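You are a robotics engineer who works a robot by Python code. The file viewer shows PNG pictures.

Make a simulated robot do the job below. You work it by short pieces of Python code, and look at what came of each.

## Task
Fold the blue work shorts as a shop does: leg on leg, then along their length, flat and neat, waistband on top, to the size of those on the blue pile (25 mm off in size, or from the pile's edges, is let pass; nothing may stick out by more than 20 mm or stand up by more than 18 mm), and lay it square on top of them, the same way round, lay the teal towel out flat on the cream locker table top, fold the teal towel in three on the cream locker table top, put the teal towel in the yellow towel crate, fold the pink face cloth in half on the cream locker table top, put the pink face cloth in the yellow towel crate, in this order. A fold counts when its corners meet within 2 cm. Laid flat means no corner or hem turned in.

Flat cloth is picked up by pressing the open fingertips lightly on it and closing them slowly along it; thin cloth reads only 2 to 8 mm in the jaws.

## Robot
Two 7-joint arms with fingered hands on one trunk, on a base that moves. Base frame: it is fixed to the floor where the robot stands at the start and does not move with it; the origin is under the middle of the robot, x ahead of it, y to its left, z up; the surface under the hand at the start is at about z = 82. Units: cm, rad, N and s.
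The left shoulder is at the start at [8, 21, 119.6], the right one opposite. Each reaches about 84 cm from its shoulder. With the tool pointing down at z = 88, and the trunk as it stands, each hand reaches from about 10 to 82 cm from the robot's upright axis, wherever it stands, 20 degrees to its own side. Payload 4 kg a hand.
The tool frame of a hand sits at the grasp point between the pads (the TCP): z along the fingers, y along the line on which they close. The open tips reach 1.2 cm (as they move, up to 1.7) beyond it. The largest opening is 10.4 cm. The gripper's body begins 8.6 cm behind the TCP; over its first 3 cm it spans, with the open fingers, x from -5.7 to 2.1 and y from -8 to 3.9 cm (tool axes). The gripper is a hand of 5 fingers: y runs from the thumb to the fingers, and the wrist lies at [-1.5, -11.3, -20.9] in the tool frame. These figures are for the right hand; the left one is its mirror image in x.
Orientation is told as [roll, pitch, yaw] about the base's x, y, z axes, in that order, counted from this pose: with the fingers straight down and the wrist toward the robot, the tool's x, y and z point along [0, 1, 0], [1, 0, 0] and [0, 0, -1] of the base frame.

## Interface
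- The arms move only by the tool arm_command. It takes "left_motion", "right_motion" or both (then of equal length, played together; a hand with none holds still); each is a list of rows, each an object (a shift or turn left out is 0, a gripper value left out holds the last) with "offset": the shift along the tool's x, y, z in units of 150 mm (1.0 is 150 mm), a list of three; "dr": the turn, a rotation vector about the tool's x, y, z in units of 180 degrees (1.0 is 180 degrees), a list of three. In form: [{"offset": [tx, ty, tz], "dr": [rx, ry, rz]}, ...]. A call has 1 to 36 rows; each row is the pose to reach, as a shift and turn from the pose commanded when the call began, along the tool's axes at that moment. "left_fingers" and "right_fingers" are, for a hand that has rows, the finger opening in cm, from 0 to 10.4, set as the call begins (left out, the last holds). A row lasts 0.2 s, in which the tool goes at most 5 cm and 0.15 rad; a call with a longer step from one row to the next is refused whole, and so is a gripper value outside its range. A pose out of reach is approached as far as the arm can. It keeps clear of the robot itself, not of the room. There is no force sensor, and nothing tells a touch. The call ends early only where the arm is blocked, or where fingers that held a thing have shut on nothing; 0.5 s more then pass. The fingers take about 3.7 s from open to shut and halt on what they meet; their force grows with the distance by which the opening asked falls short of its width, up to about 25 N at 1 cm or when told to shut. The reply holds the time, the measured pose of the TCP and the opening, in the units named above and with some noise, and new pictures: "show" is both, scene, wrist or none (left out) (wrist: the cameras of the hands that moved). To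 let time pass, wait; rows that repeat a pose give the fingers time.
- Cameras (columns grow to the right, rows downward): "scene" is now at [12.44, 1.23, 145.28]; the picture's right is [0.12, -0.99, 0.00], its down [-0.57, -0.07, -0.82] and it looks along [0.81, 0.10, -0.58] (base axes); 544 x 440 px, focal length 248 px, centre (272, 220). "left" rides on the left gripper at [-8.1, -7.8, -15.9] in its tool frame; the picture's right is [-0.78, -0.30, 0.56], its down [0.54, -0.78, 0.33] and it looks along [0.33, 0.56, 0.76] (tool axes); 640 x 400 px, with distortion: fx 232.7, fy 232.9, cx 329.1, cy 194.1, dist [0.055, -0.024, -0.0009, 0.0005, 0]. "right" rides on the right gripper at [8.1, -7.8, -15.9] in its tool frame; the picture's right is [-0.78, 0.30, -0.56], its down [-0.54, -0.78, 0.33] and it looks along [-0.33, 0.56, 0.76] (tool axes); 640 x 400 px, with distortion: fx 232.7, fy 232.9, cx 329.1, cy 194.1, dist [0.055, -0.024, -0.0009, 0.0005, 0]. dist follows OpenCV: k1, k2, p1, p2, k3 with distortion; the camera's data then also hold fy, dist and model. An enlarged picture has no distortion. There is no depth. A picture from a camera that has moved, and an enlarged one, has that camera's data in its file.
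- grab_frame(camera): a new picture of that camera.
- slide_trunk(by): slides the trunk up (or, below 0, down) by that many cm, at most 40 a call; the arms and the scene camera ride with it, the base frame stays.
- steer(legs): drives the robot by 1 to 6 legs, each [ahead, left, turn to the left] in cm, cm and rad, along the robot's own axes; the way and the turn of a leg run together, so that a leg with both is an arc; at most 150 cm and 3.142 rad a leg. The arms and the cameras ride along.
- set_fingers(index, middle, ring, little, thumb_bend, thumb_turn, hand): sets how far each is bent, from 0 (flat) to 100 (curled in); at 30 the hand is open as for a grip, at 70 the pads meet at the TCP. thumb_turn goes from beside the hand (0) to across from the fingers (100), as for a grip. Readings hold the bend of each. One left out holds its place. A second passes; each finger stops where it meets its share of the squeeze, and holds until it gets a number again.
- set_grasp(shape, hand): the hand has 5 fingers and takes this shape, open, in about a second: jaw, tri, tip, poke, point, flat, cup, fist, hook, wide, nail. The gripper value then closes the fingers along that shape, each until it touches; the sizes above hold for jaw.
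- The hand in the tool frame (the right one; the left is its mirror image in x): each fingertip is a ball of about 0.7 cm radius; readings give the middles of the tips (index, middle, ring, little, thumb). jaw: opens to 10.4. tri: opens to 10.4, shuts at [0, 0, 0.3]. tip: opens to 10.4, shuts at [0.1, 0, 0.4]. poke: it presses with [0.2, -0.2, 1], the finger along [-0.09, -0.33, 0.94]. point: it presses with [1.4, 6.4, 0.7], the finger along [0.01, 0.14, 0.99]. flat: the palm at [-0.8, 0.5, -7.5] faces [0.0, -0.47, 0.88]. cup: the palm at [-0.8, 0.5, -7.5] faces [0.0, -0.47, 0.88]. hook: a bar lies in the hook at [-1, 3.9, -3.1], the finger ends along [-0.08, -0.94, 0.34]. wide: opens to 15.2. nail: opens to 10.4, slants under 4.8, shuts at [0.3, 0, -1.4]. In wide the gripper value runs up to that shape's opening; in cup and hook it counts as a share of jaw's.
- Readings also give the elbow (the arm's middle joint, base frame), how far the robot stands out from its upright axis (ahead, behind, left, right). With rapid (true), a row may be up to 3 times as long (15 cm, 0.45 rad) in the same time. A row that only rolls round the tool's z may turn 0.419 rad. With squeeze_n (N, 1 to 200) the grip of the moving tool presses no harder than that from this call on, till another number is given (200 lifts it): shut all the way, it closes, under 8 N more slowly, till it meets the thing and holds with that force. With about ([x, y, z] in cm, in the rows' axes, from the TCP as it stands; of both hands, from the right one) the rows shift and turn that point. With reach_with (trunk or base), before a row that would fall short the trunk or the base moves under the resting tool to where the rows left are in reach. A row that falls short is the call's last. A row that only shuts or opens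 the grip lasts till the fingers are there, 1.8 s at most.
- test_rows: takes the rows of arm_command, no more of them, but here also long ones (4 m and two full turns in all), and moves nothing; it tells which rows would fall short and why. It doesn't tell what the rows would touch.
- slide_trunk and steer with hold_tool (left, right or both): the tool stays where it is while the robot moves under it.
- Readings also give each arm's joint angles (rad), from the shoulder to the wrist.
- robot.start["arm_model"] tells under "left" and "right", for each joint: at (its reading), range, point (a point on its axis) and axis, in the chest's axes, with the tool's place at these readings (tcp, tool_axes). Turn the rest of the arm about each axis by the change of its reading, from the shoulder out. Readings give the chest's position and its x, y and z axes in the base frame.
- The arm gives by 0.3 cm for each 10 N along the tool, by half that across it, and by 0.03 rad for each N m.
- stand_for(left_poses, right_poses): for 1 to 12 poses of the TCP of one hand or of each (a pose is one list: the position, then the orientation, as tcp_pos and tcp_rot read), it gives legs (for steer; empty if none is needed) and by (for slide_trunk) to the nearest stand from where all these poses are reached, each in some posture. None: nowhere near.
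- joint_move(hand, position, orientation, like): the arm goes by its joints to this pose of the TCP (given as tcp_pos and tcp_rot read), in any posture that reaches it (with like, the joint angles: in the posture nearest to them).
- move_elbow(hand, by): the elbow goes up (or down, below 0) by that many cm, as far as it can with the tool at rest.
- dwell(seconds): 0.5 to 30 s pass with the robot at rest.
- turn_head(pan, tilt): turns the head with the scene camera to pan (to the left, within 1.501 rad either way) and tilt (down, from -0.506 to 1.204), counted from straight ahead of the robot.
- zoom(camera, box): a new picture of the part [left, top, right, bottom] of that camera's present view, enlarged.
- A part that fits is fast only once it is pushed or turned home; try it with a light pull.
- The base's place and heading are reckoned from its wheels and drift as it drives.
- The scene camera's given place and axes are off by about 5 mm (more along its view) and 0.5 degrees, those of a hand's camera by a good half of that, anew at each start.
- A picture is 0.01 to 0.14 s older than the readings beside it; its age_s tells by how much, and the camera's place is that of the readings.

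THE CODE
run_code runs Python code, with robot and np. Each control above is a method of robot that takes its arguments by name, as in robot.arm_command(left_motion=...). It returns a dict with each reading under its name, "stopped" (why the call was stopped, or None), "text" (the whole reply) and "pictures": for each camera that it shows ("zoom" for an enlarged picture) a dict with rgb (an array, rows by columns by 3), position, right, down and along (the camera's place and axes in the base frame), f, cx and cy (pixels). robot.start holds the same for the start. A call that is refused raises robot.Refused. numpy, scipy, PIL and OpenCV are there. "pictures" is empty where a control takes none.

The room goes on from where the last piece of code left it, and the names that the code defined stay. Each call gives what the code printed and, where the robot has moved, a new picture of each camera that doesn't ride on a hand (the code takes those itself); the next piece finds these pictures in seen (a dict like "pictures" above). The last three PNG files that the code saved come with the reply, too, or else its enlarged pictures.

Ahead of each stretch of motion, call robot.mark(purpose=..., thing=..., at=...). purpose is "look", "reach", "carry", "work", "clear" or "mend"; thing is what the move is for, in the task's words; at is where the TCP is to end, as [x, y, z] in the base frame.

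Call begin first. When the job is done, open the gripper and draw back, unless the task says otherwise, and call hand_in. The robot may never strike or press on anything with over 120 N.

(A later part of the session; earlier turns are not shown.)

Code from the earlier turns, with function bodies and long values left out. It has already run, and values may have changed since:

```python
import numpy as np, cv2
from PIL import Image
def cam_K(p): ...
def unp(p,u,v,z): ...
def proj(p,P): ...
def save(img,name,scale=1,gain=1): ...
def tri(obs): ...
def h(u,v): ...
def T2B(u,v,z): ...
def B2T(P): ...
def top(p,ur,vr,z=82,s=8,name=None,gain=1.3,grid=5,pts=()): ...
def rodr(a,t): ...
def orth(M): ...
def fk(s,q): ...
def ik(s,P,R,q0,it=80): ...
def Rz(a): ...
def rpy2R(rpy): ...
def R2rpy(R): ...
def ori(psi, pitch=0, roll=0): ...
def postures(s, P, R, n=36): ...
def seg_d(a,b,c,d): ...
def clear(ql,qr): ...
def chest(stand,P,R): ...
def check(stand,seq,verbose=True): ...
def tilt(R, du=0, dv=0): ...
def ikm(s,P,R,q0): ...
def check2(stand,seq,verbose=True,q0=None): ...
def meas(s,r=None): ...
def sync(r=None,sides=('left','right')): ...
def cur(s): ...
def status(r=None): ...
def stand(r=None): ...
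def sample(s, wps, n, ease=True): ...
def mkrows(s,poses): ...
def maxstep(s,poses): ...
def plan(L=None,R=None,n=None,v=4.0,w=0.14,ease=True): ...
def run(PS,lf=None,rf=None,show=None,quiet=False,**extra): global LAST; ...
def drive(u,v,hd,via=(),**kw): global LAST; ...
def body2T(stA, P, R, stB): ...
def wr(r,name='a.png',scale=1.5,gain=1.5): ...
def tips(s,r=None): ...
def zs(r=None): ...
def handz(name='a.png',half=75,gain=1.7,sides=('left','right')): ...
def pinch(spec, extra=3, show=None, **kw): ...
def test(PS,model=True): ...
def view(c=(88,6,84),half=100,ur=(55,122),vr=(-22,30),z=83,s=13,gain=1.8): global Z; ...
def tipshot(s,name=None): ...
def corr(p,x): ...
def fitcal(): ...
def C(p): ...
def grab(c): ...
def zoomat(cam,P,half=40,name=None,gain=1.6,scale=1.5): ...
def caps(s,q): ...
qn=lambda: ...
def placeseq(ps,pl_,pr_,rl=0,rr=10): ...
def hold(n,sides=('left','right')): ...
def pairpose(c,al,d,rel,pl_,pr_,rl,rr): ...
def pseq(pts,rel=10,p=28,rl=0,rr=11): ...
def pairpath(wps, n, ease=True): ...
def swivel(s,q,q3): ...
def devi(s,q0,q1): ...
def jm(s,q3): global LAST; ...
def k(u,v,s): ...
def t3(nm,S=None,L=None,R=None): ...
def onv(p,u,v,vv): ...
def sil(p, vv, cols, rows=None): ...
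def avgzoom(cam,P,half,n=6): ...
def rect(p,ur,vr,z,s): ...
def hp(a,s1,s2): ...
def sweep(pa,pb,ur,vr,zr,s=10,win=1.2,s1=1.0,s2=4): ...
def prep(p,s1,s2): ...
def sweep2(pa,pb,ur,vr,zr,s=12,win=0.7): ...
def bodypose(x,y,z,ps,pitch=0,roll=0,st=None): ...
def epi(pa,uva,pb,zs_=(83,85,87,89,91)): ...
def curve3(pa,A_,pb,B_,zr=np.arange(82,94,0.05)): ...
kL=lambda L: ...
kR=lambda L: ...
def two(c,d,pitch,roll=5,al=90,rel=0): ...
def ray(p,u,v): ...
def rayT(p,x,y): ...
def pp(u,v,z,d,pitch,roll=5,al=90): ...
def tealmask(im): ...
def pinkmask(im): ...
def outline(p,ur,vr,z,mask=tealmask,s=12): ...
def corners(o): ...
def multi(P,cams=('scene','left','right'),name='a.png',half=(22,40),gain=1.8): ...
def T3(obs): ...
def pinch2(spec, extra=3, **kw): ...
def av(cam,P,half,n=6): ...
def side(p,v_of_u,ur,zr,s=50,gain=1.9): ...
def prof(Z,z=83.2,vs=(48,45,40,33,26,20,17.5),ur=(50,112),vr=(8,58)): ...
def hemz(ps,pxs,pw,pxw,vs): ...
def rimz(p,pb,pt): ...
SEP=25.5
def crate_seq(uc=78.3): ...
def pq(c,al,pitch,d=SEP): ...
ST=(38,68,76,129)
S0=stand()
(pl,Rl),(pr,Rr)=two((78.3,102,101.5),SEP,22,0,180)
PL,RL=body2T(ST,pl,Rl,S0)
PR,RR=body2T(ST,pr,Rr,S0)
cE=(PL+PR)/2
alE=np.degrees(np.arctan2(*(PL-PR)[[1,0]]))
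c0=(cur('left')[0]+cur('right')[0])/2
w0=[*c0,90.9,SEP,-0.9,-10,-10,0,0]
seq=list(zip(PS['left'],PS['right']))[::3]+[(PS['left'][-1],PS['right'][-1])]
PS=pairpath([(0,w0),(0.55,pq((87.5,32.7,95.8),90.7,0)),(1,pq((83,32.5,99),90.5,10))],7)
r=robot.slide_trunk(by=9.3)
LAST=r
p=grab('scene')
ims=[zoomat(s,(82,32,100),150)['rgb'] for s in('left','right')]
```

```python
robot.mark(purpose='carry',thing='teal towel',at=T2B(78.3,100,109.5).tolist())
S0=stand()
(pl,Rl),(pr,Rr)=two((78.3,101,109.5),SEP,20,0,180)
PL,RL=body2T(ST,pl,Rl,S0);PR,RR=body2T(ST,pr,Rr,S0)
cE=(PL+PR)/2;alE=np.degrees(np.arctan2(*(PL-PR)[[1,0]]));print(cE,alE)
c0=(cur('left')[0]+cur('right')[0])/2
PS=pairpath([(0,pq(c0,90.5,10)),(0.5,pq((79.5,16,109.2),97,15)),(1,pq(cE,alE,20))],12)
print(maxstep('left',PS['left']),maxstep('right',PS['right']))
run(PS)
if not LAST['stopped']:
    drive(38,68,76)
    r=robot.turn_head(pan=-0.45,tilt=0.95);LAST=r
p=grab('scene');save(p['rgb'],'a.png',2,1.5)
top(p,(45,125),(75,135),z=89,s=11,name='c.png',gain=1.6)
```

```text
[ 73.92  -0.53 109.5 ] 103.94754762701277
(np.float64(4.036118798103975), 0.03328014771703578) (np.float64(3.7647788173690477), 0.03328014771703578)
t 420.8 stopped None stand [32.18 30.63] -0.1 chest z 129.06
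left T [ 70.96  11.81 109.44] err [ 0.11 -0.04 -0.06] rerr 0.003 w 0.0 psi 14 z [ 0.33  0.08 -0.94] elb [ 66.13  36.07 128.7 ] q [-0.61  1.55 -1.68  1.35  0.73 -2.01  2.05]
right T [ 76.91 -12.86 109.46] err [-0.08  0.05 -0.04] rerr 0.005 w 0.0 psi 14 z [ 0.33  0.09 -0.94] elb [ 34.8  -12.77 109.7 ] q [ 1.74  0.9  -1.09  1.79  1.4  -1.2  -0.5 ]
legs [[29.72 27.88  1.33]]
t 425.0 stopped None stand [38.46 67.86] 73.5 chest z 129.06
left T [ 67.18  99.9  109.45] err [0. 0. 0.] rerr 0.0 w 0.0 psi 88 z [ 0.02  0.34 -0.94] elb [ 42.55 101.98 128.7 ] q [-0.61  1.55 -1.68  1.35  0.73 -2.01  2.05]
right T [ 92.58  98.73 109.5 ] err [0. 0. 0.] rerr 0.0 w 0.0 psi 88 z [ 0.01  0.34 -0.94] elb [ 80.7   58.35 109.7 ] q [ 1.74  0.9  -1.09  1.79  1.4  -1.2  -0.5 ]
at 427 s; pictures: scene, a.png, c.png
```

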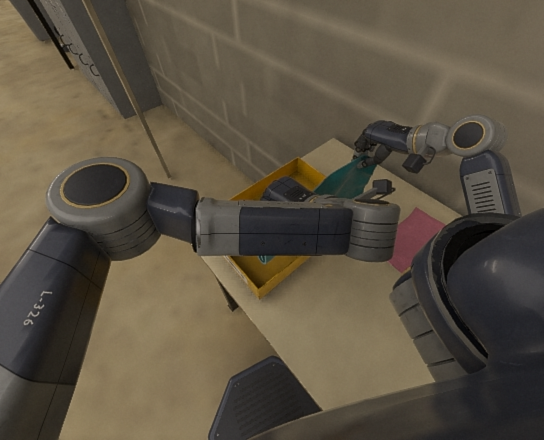

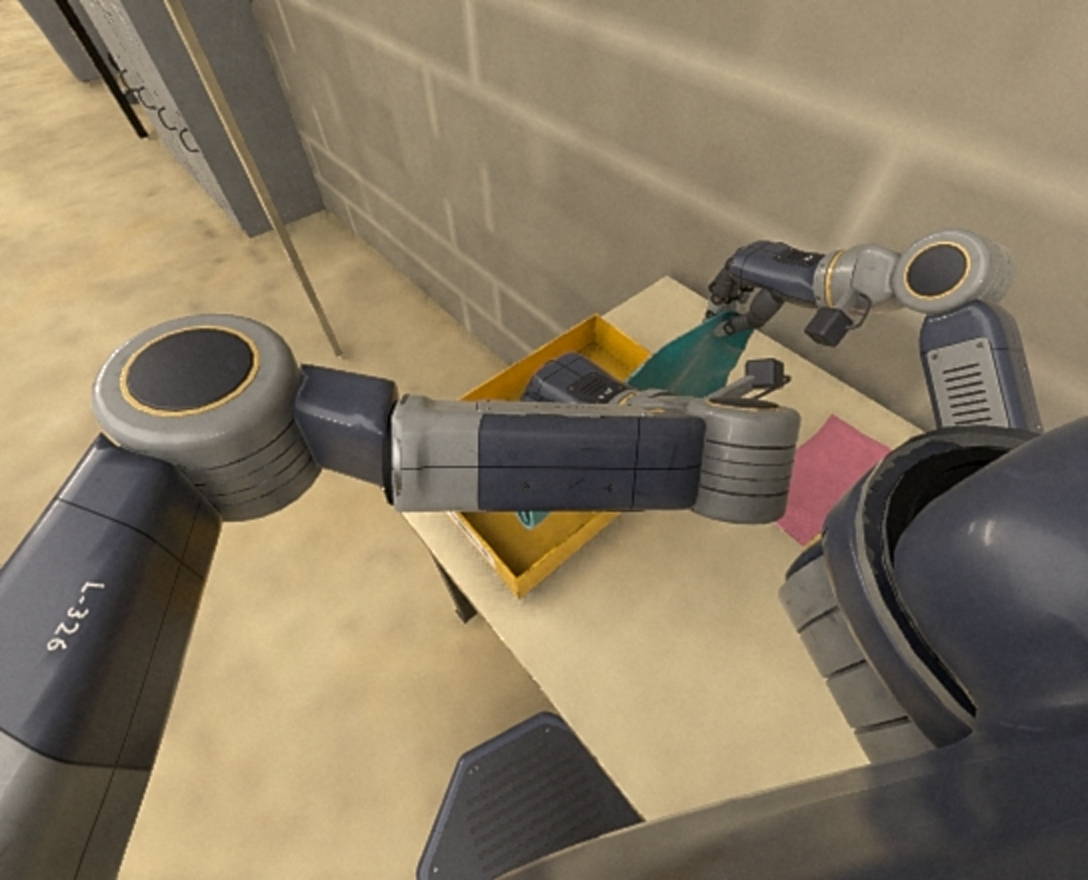

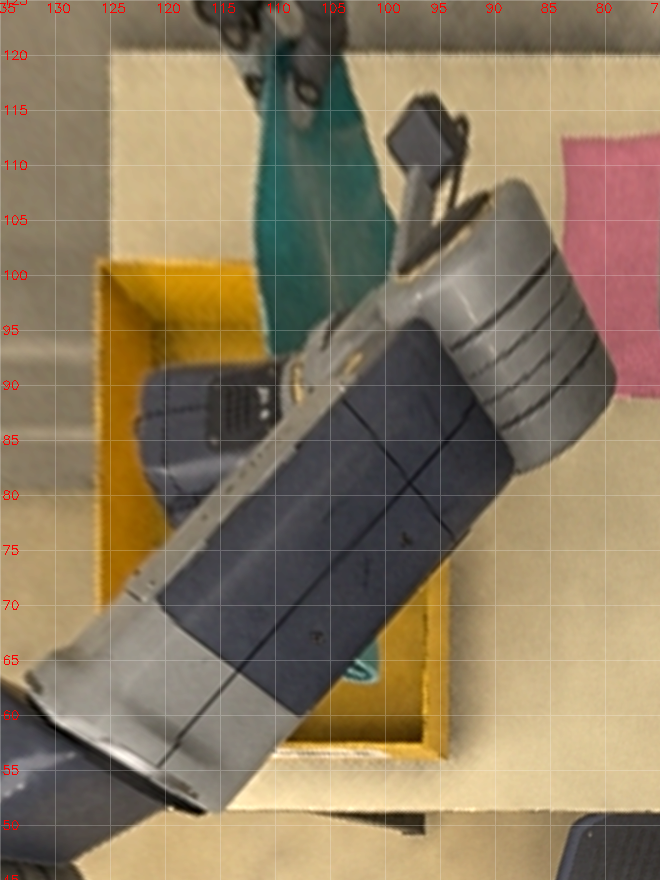

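```python
for j in robot.start['arm_model']['left']['joints'] if 'joints' in robot.start['arm_model']['left'] else []: print(j['range'])
pl_=grab('left');pr_=grab('right')
a=top(pl_,(50,108),(88,134),z=89,s=10,name='t.png',gain=1.6);b=top(pr_,(50,108),(88,134),z=89,s=10,name='t.png',gain=1.6);c=top(p,(50,108),(88,134),z=89,s=10,name='t.png',gain=1.6)
Image.fromarray(np.hstack([a,b,c])).save('c.png')
save(np.hstack([pl_['rgb'],pr_['rgb']]),'b.png',1.3,1.6)
c0=(cur('left')[0]+cur('right')[0])/2;al0=np.degrees(np.arctan2(*(cur('left')[0]-cur('right')[0])[[1,0]]))%360;print(c0,al0)
UC=79.2
W=[(0,pq(c0,al0,20)),(0.2,pq((UC,102,104),180,16)),(0.35,pq((UC,102,100),180,10)),(0.55,pq((UC,107,97),180,4)),(0.75,pq((UC,113,92),180,-3)),(1,pq((UC,117.5,85.3),180,-8))]
PS=pairpath(W,16);test(PS)
check2(stand(),list(zip(PS['left'],PS['right']))[::3],True,qn())
```

```text
[ 79.88  99.31 109.47] 177.34244355421512
n [16, 16] [array([3.38, 0.06]), array([3.38, 0.06])] every row is in reach
model err 0.0 0.0 min clr 3.5 at 1
0.0 0.0 clr 3.5 [-0.58  1.54 -1.69  1.34  0.72 -1.98  2.04] [ 1.69  0.9  -1.11  1.76  1.36 -1.17 -0.49] elz 128 110
0.0 0.0 clr 3.5 [-0.53  1.46 -1.71  1.31  0.71 -1.91  2.07] [ 1.61  0.87 -1.18  1.68  1.3  -1.12 -0.52] elz 126 109
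0.0 0.0 clr 3.5 [-0.47  1.37 -1.71  1.25  0.73 -1.75  2.04] [ 1.52  0.88 -1.25  1.57  1.2  -1.11 -0.48] elz 123 109
0.0 0.0 clr 3.5 [-0.35  1.31 -1.69  1.05  0.77 -1.47  1.83] [ 1.15  0.98 -1.25  1.24  1.13 -1.04 -0.38] elz 122 112
0.0 0.0 clr 3.5 [-0.36  1.23 -1.67  0.75  0.84 -1.24  1.63] [ 0.86  1.03 -1.23  0.86  1.16 -0.95 -0.43] elz 119 113
0.0 0.0 clr 3.5 [-0.42  1.18 -1.64  0.55  0.88 -1.12  1.52] [ 0.71  1.04 -1.2   0.63  1.21 -0.89 -0.52] elz 118 113
at 427 s; pictures: scene, t.png, c.png, b.png
```

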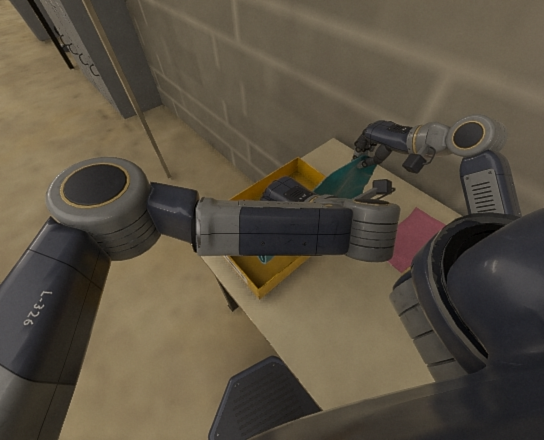

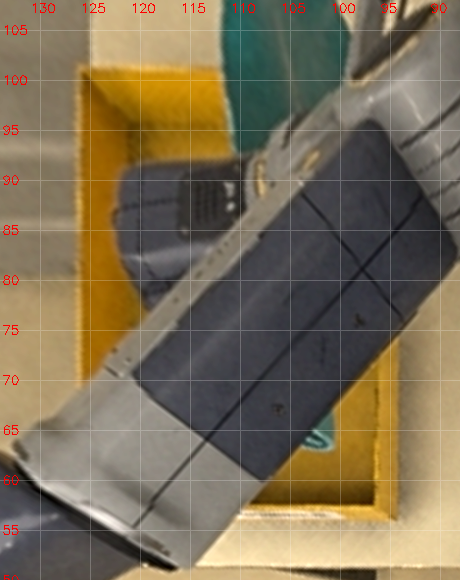

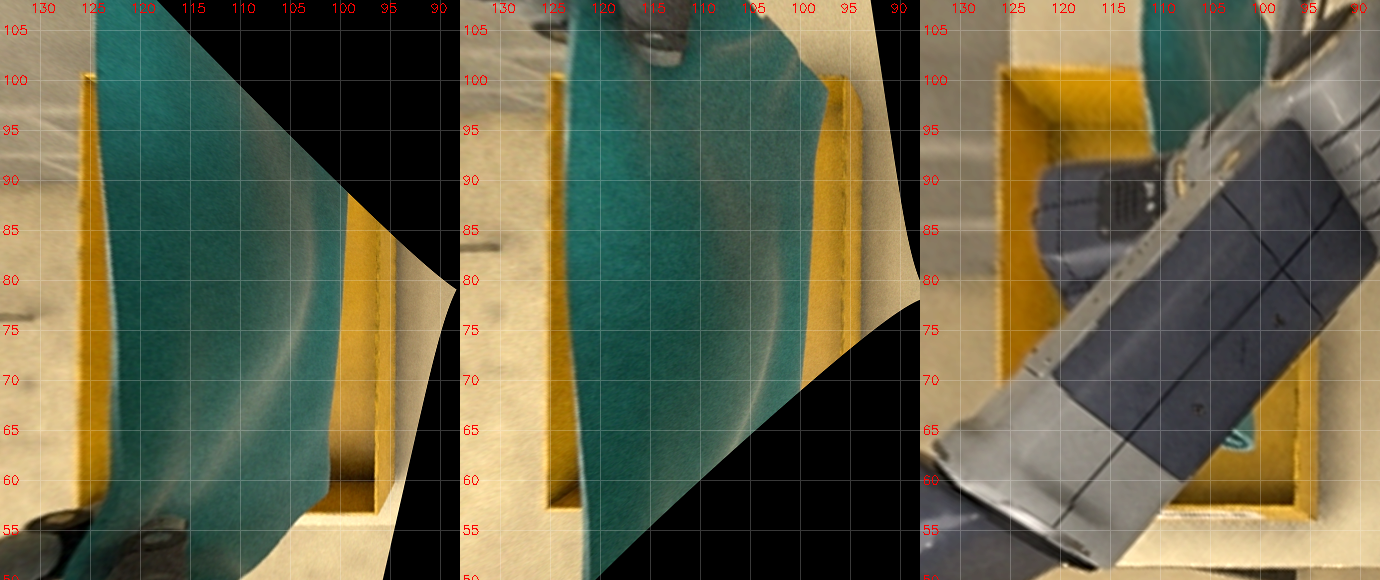

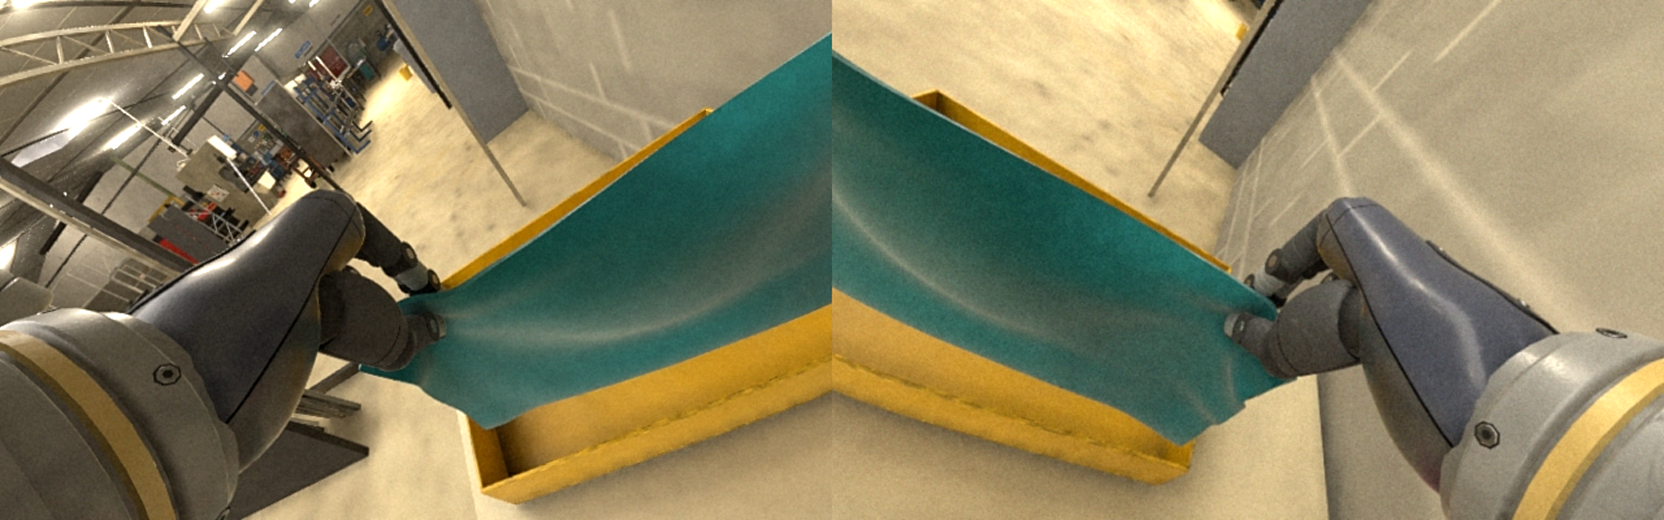

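```python
UC=78.7
robot.mark(purpose='carry',thing='teal towel',at=T2B(UC,116.3,85.3).tolist())
W=[(0,pq(c0,al0,20)),(0.3,pq((UC,100.2,104),180,17)),(0.55,pq((UC,100.6,98.6),180,12)),(0.78,pq((UC,105,96.6),180,6)),(1,pq((UC,109.5,93.8),180,0))]
PS=pairpath(W,11);print(maxstep('left',PS['left']))
run(PS)
pl_=grab('left');pr_=grab('right');p=grab('scene')
a=top(pl_,(50,108),(88,134),z=83,s=10,name='a.png',gain=1.6);b=top(pr_,(50,108),(88,134),z=83,s=10,name='a.png',gain=1.6);c=top(p,(50,108),(88,134),z=83,s=10,name='a.png',gain=1.6)
Image.fromarray(np.hstack([a,b,c])).save('c.png')
save(np.hstack([pl_['rgb'],pr_['rgb']]),'b.png',1.3,1.6)
zoomat('scene',(78,110,86),90,'a.png',1.6,2);
```

```text
(np.float64(2.8918137819395104), 0.05381240509086992)
t 430.0 stopped None stand [38.46 67.86] 73.5 chest z 129.07
left T [ 65.93 109.47  93.79] err [-0.02 -0.03 -0.01] rerr 0.004 w 0.0 psi 90 z [-0.  0. -1.] elb [ 36.87 106.33 124.2 ] q [-0.37  1.39 -1.84  1.11  0.89 -1.45  1.95]
right T [ 91.48 109.43  93.85] err [ 0.03 -0.07  0.05] rerr 0.007 w 0.0 psi 90 z [ 0.    0.01 -1.  ] elb [ 83.09  69.82 108.9 ] q [ 1.2   0.86 -1.15  1.33  1.02 -1.12 -0.42]
at 431 s; pictures: scene, c.png, b.png, a.png
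```

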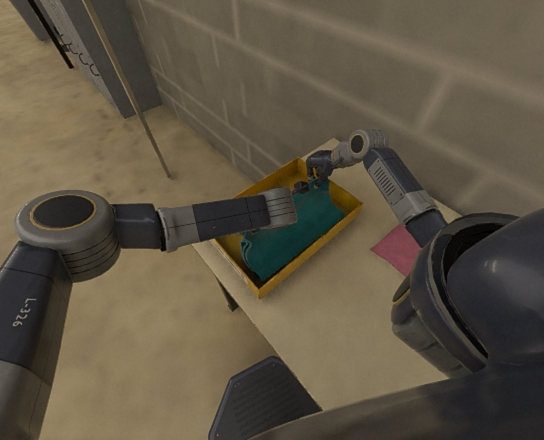

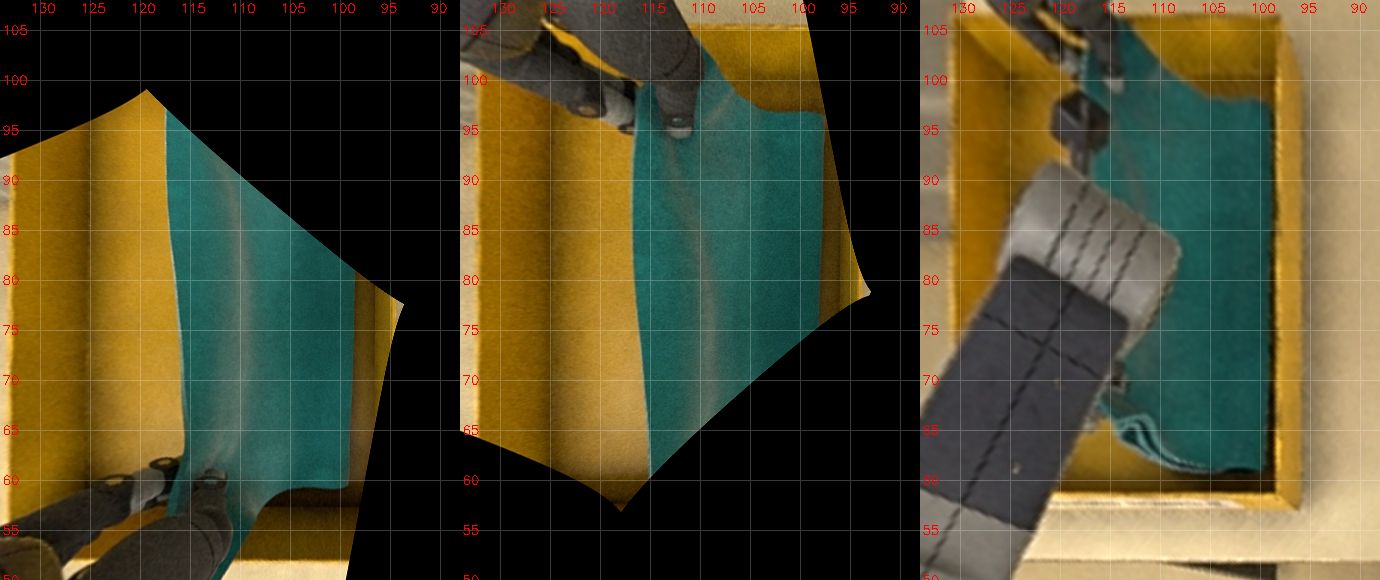

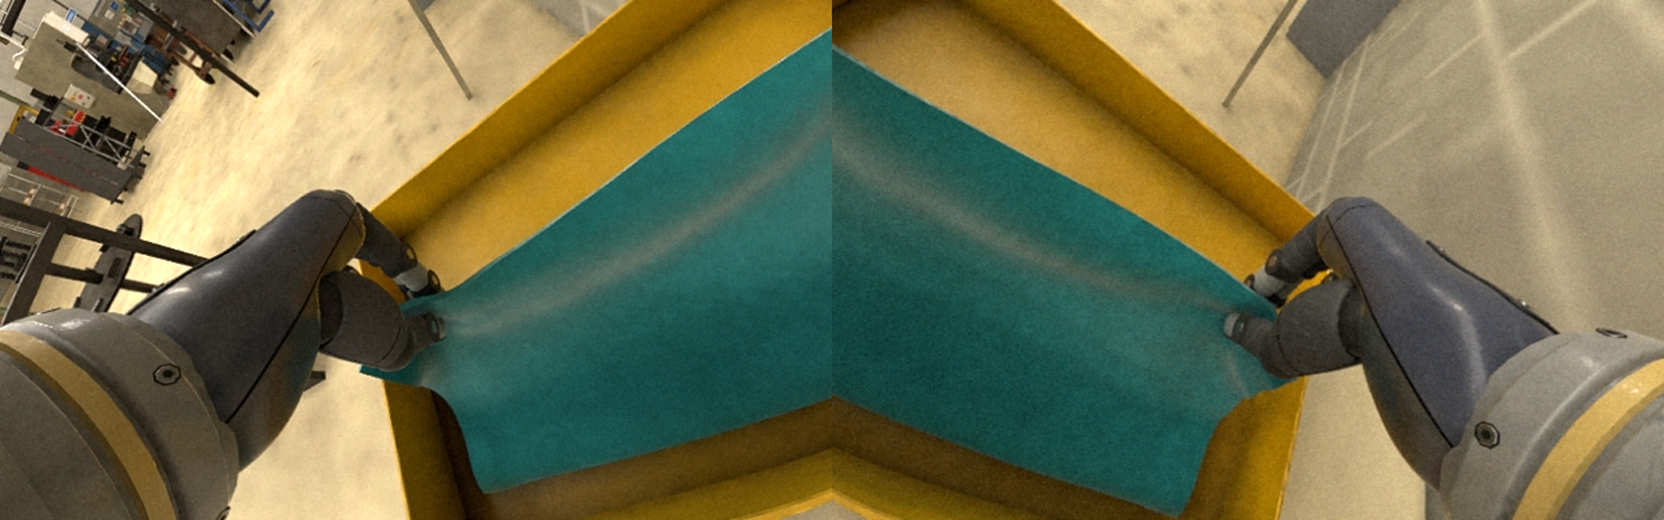

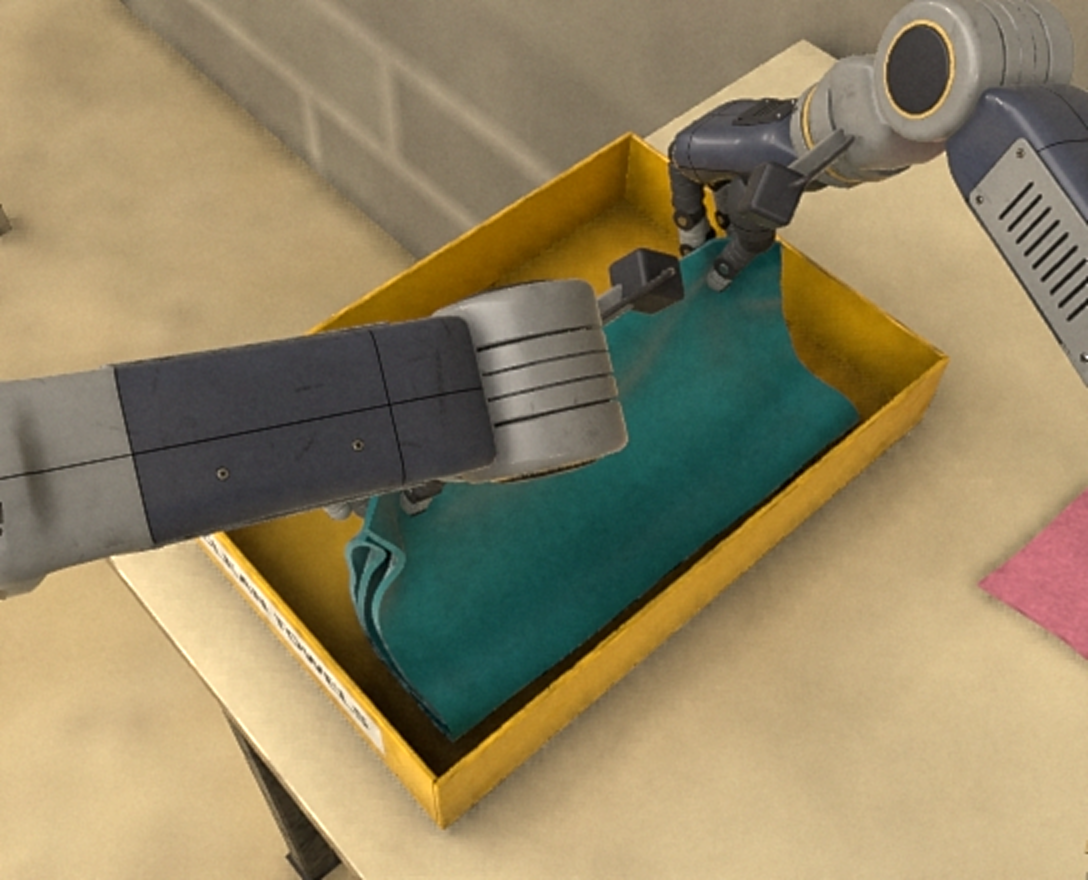

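```python
W=[(0,pq((UC,109.5,93.8),180,0)),(0.5,pq((UC,113.6,89.8),180,-6)),(1,pq((UC,115.4,85.4),180,-10))]
PS=pairpath(W,6);print(maxstep('left',PS['left']))
run(PS)
def crateview(z=83.5):
    global pl_,pr_,p
    pl_=grab('left');pr_=grab('right');p=grab('scene')
    ims=[top(q,(50,108),(88,134),z=z,s=10,name='a.png',gain=1.6) for q in(pl_,pr_,p)]
    Image.fromarray(np.hstack(ims)).save('c.png')
    save(np.hstack([pl_['rgb'],pr_['rgb']]),'b.png',1.3,1.6)
    zoomat('scene',(78,110,86),90,'a.png',1.6,2)
crateview()
```

```text
(np.float64(2.332552356790304), 0.04146668582143092)
t 432.2 stopped None stand [38.46 67.86] 73.5 chest z 129.06
left T [ 65.98 115.31  85.38] err [ 0.03 -0.09 -0.02] rerr 0.004 w 0.0 psi 90 z [-0.   -0.17 -0.99] elb [ 36.54 105.15 119.5 ] q [-0.38  1.23 -1.78  0.7   0.99 -1.15  1.62]
right T [ 91.49 115.38  85.39] err [ 0.04 -0.02 -0.01] rerr 0.006 w 0.0 psi 90 z [ 0.   -0.17 -0.99] elb [ 82.93  79.21 111.  ] q [ 0.81  0.95 -1.11  0.81  1.03 -0.99 -0.46]
at 432 s; pictures: scene, c.png, b.png, a.png
```

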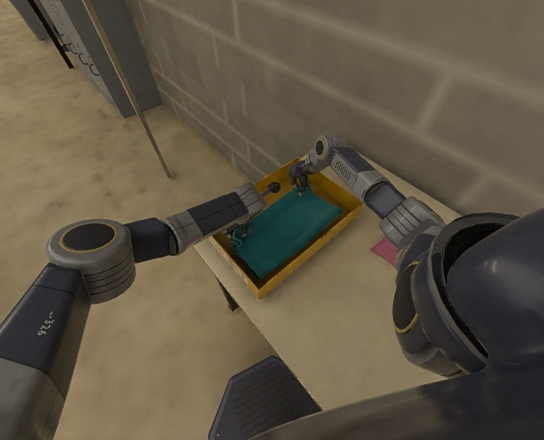

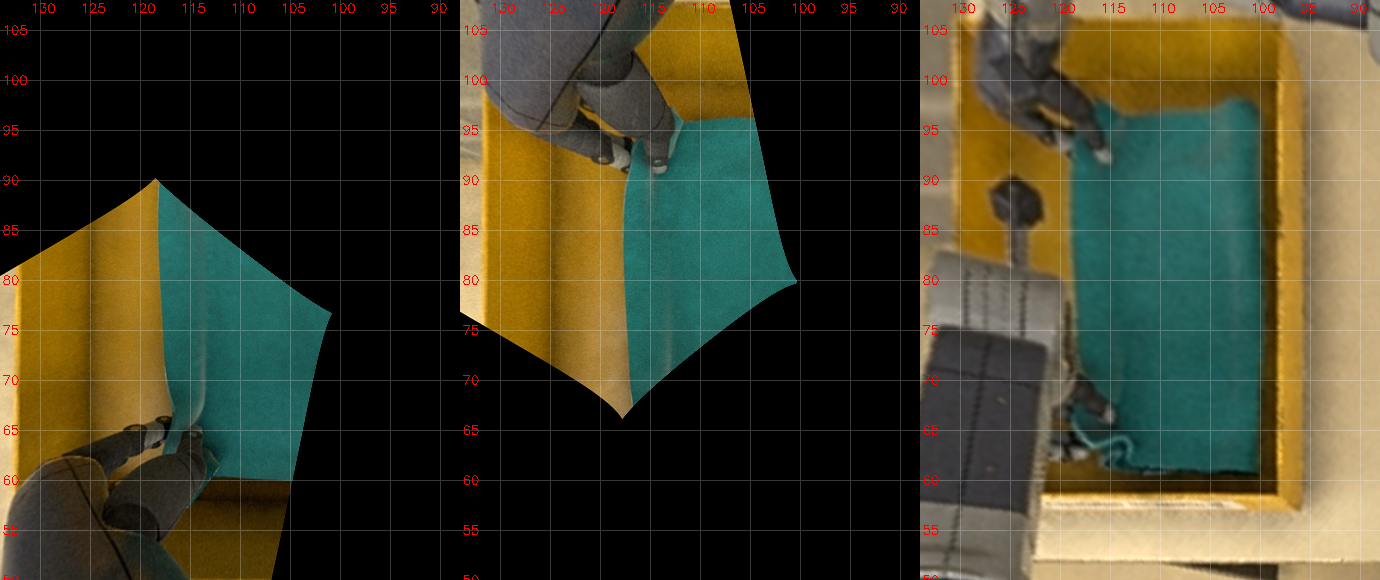

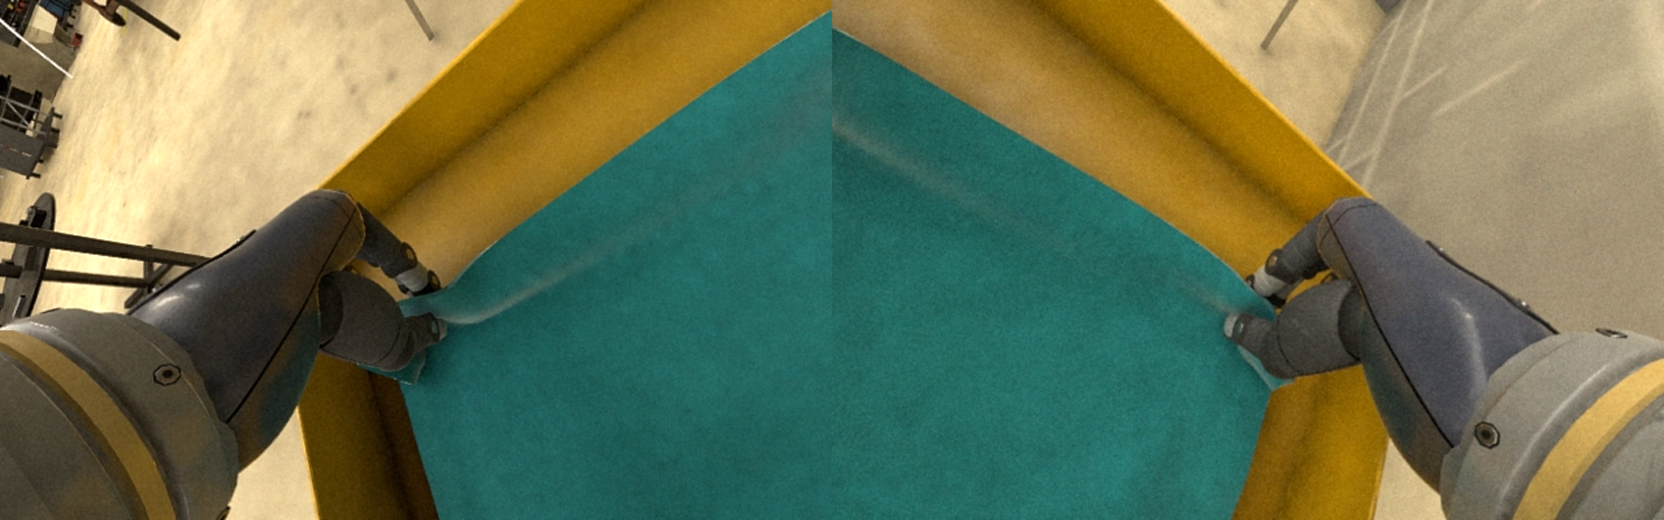

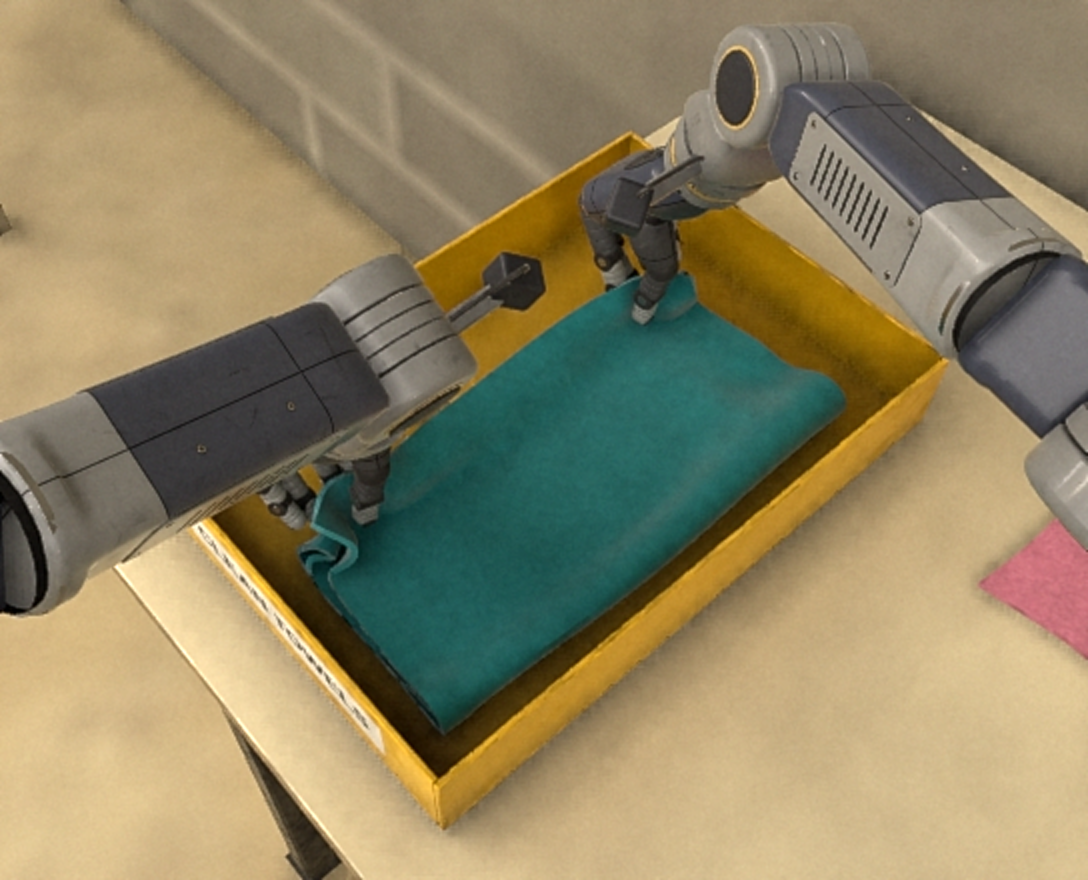

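```python
z1=av('scene',(61.5,105,83.5),32,8);z2=av('scene',(95,104,84),32,8)
save(np.hstack([z1['rgb'],z2['rgb']]),'a.png',1.4,2.0)
```

```text
at 432 s; pictures: a.png
```

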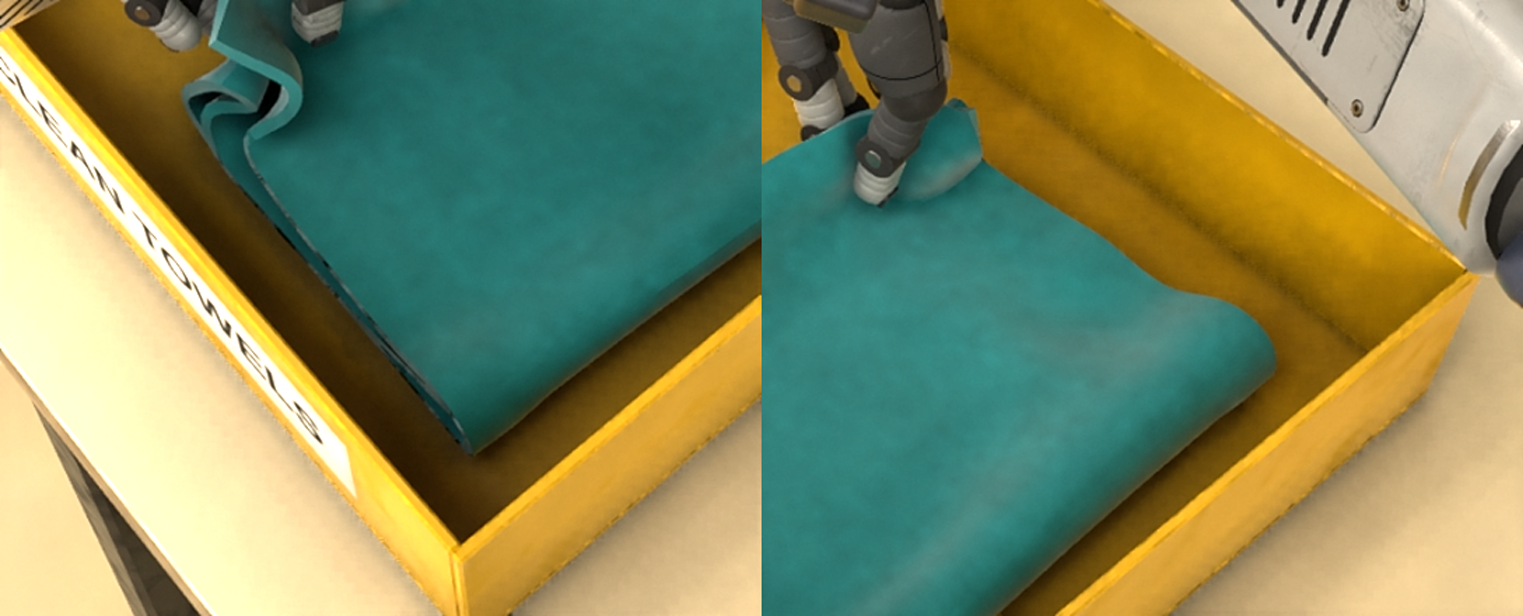

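```python
robot.mark(purpose='mend',thing='teal towel',at=T2B(UC,109,92.5).tolist())
W=[(0,pq((UC,115.4,85.4),180,-10)),(0.5,pq((UC,112.3,89.3),180,-5)),(1,pq((UC,109,92.5),180,0))]
PS=pairpath(W,5);print(maxstep('left',PS['left']))
run(PS)
crateview()
z1=av('scene',(61.5,105,84.5),32,8);z2=av('scene',(95,104,85),32,8)
save(np.hstack([z1['rgb'],z2['rgb']]),'a.png',1.4,2.0)
```

```text
(np.float64(2.5811198149013226), 0.0472741707409479)
t 433.7 stopped None stand [38.46 67.86] 73.5 chest z 129.05
left T [ 66.02 108.93  92.56] err [ 0.07 -0.07  0.06] rerr 0.003 w 0.0 psi 90 z [ 0. -0. -1.] elb [ 37.1  105.99 123.4 ] q [-0.38  1.36 -1.84  1.1   0.87 -1.44  1.96]
right T [ 91.49 108.95  92.49] err [ 0.04 -0.05 -0.01] rerr 0.007 w 0.0 psi 90 z [ 0.  0. -1.] elb [ 82.34  69.55 108.2 ] q [ 1.22  0.83 -1.15  1.33  1.   -1.1  -0.45]
at 434 s; pictures: scene, c.png, b.png, a.png
```

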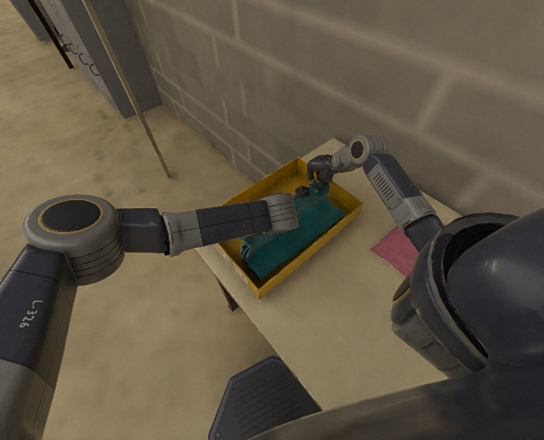

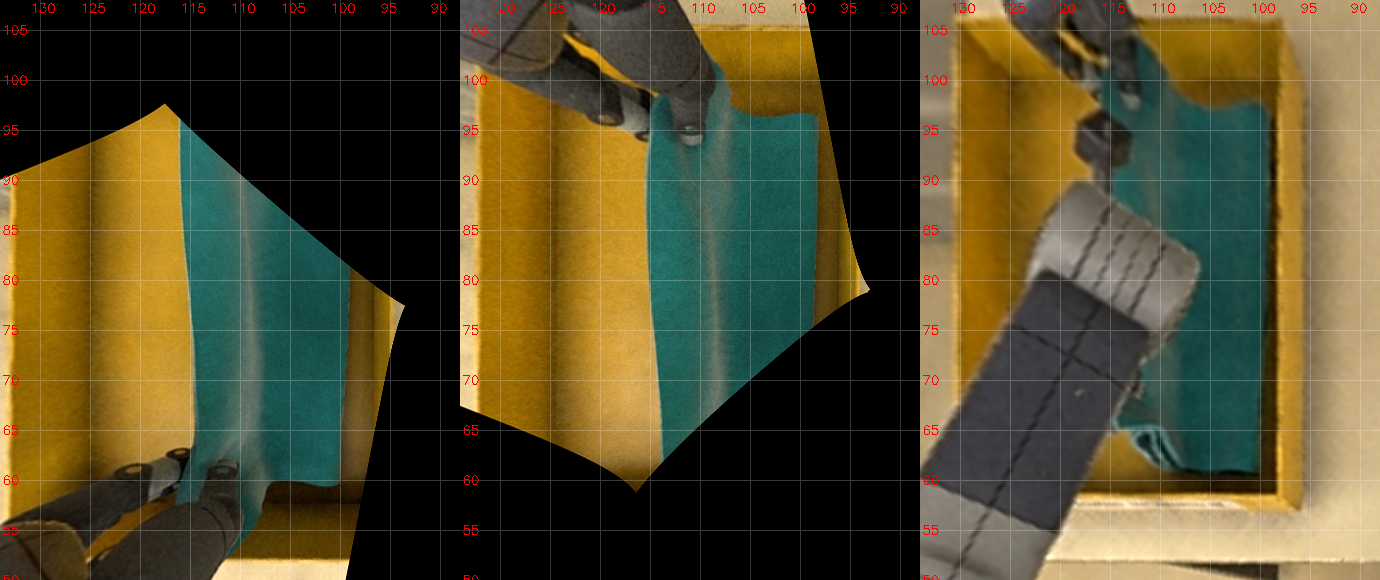

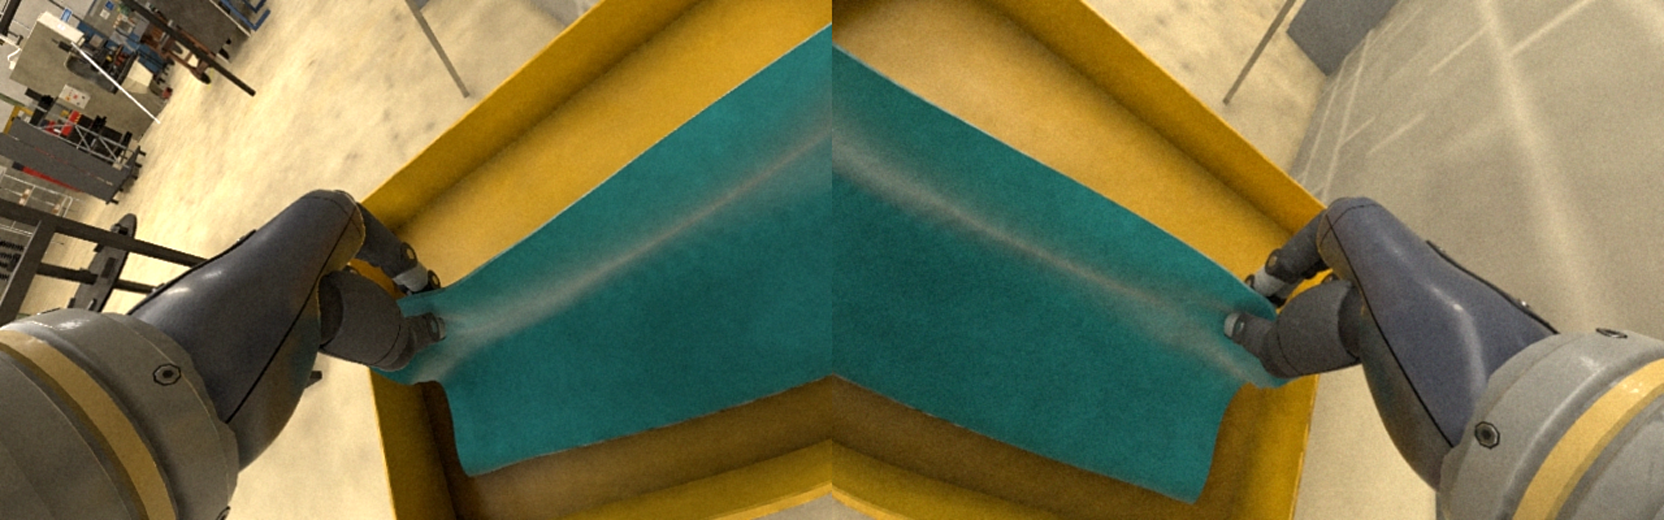

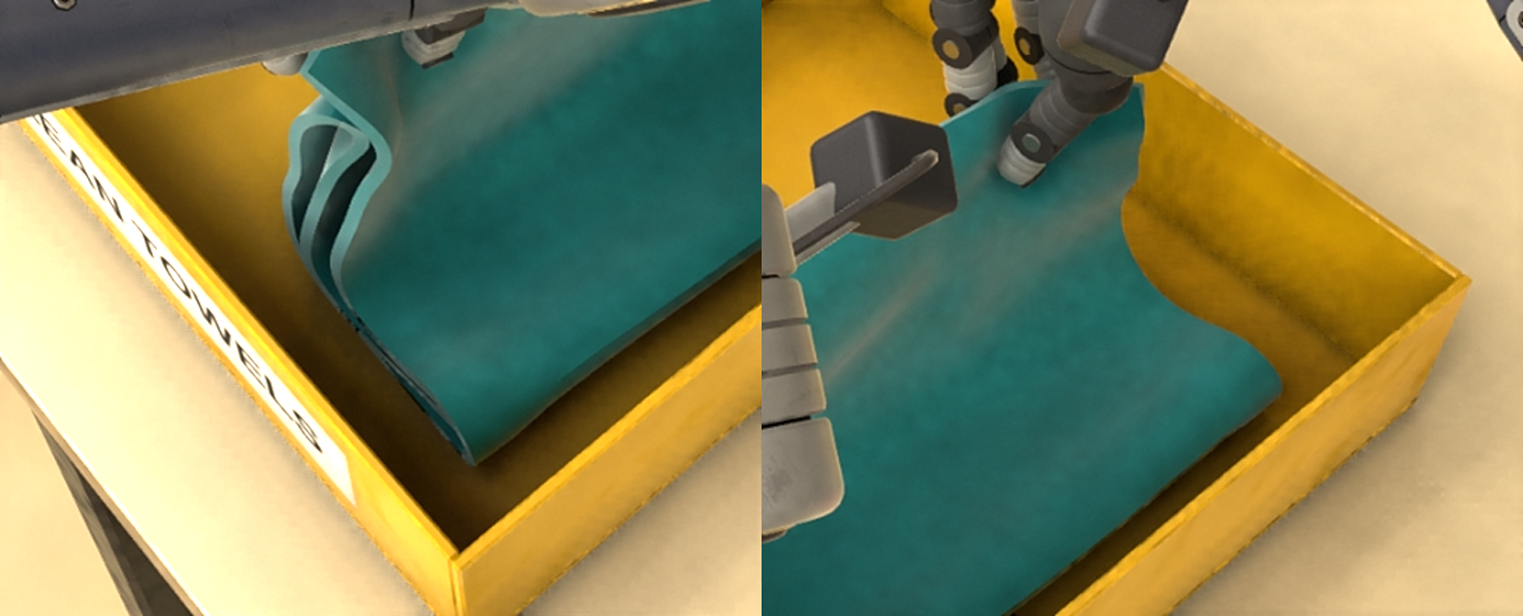

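```python
robot.mark(purpose='carry',thing='teal towel',at=T2B(UC,113.4,85.5).tolist())
W=[(0,pq((UC,109,92.5),180,0)),(0.5,pq((UC,111.3,88.6),178.5,-7)),(1,pq((UC,113.3,85.5),177,-13))]
PS=pairpath(W,5);print(maxstep('left',PS['left']))
run(PS)
crateview()
z1=av('scene',(61.5,107,84),35,8);z2=av('scene',(95,106,84.5),35,8)
save(np.hstack([z1['rgb'],z2['rgb']]),'a.png',1.4,2.0)
```

```text
(np.float64(2.3124355838277104), 0.06288274540556885)
t 435.2 stopped None stand [38.46 67.86] 73.5 chest z 129.1
left T [ 66.02 113.91  85.56] err [ 0.06 -0.06  0.06] rerr 0.002 w 0.0 psi 87 z [-0.01 -0.22 -0.97] elb [ 35.97 105.58 119.7 ] q [-0.36  1.24 -1.78  0.74  1.03 -1.14  1.56]
right T [ 91.44 112.68  85.62] err [0.01 0.05 0.12] rerr 0.007 w 0.0 psi 87 z [-0.01 -0.22 -0.98] elb [ 83.19  77.29 110.5 ] q [ 0.89  0.93 -1.15  0.92  0.96 -1.06 -0.34]
at 435 s; pictures: scene, c.png, b.png, a.png
```

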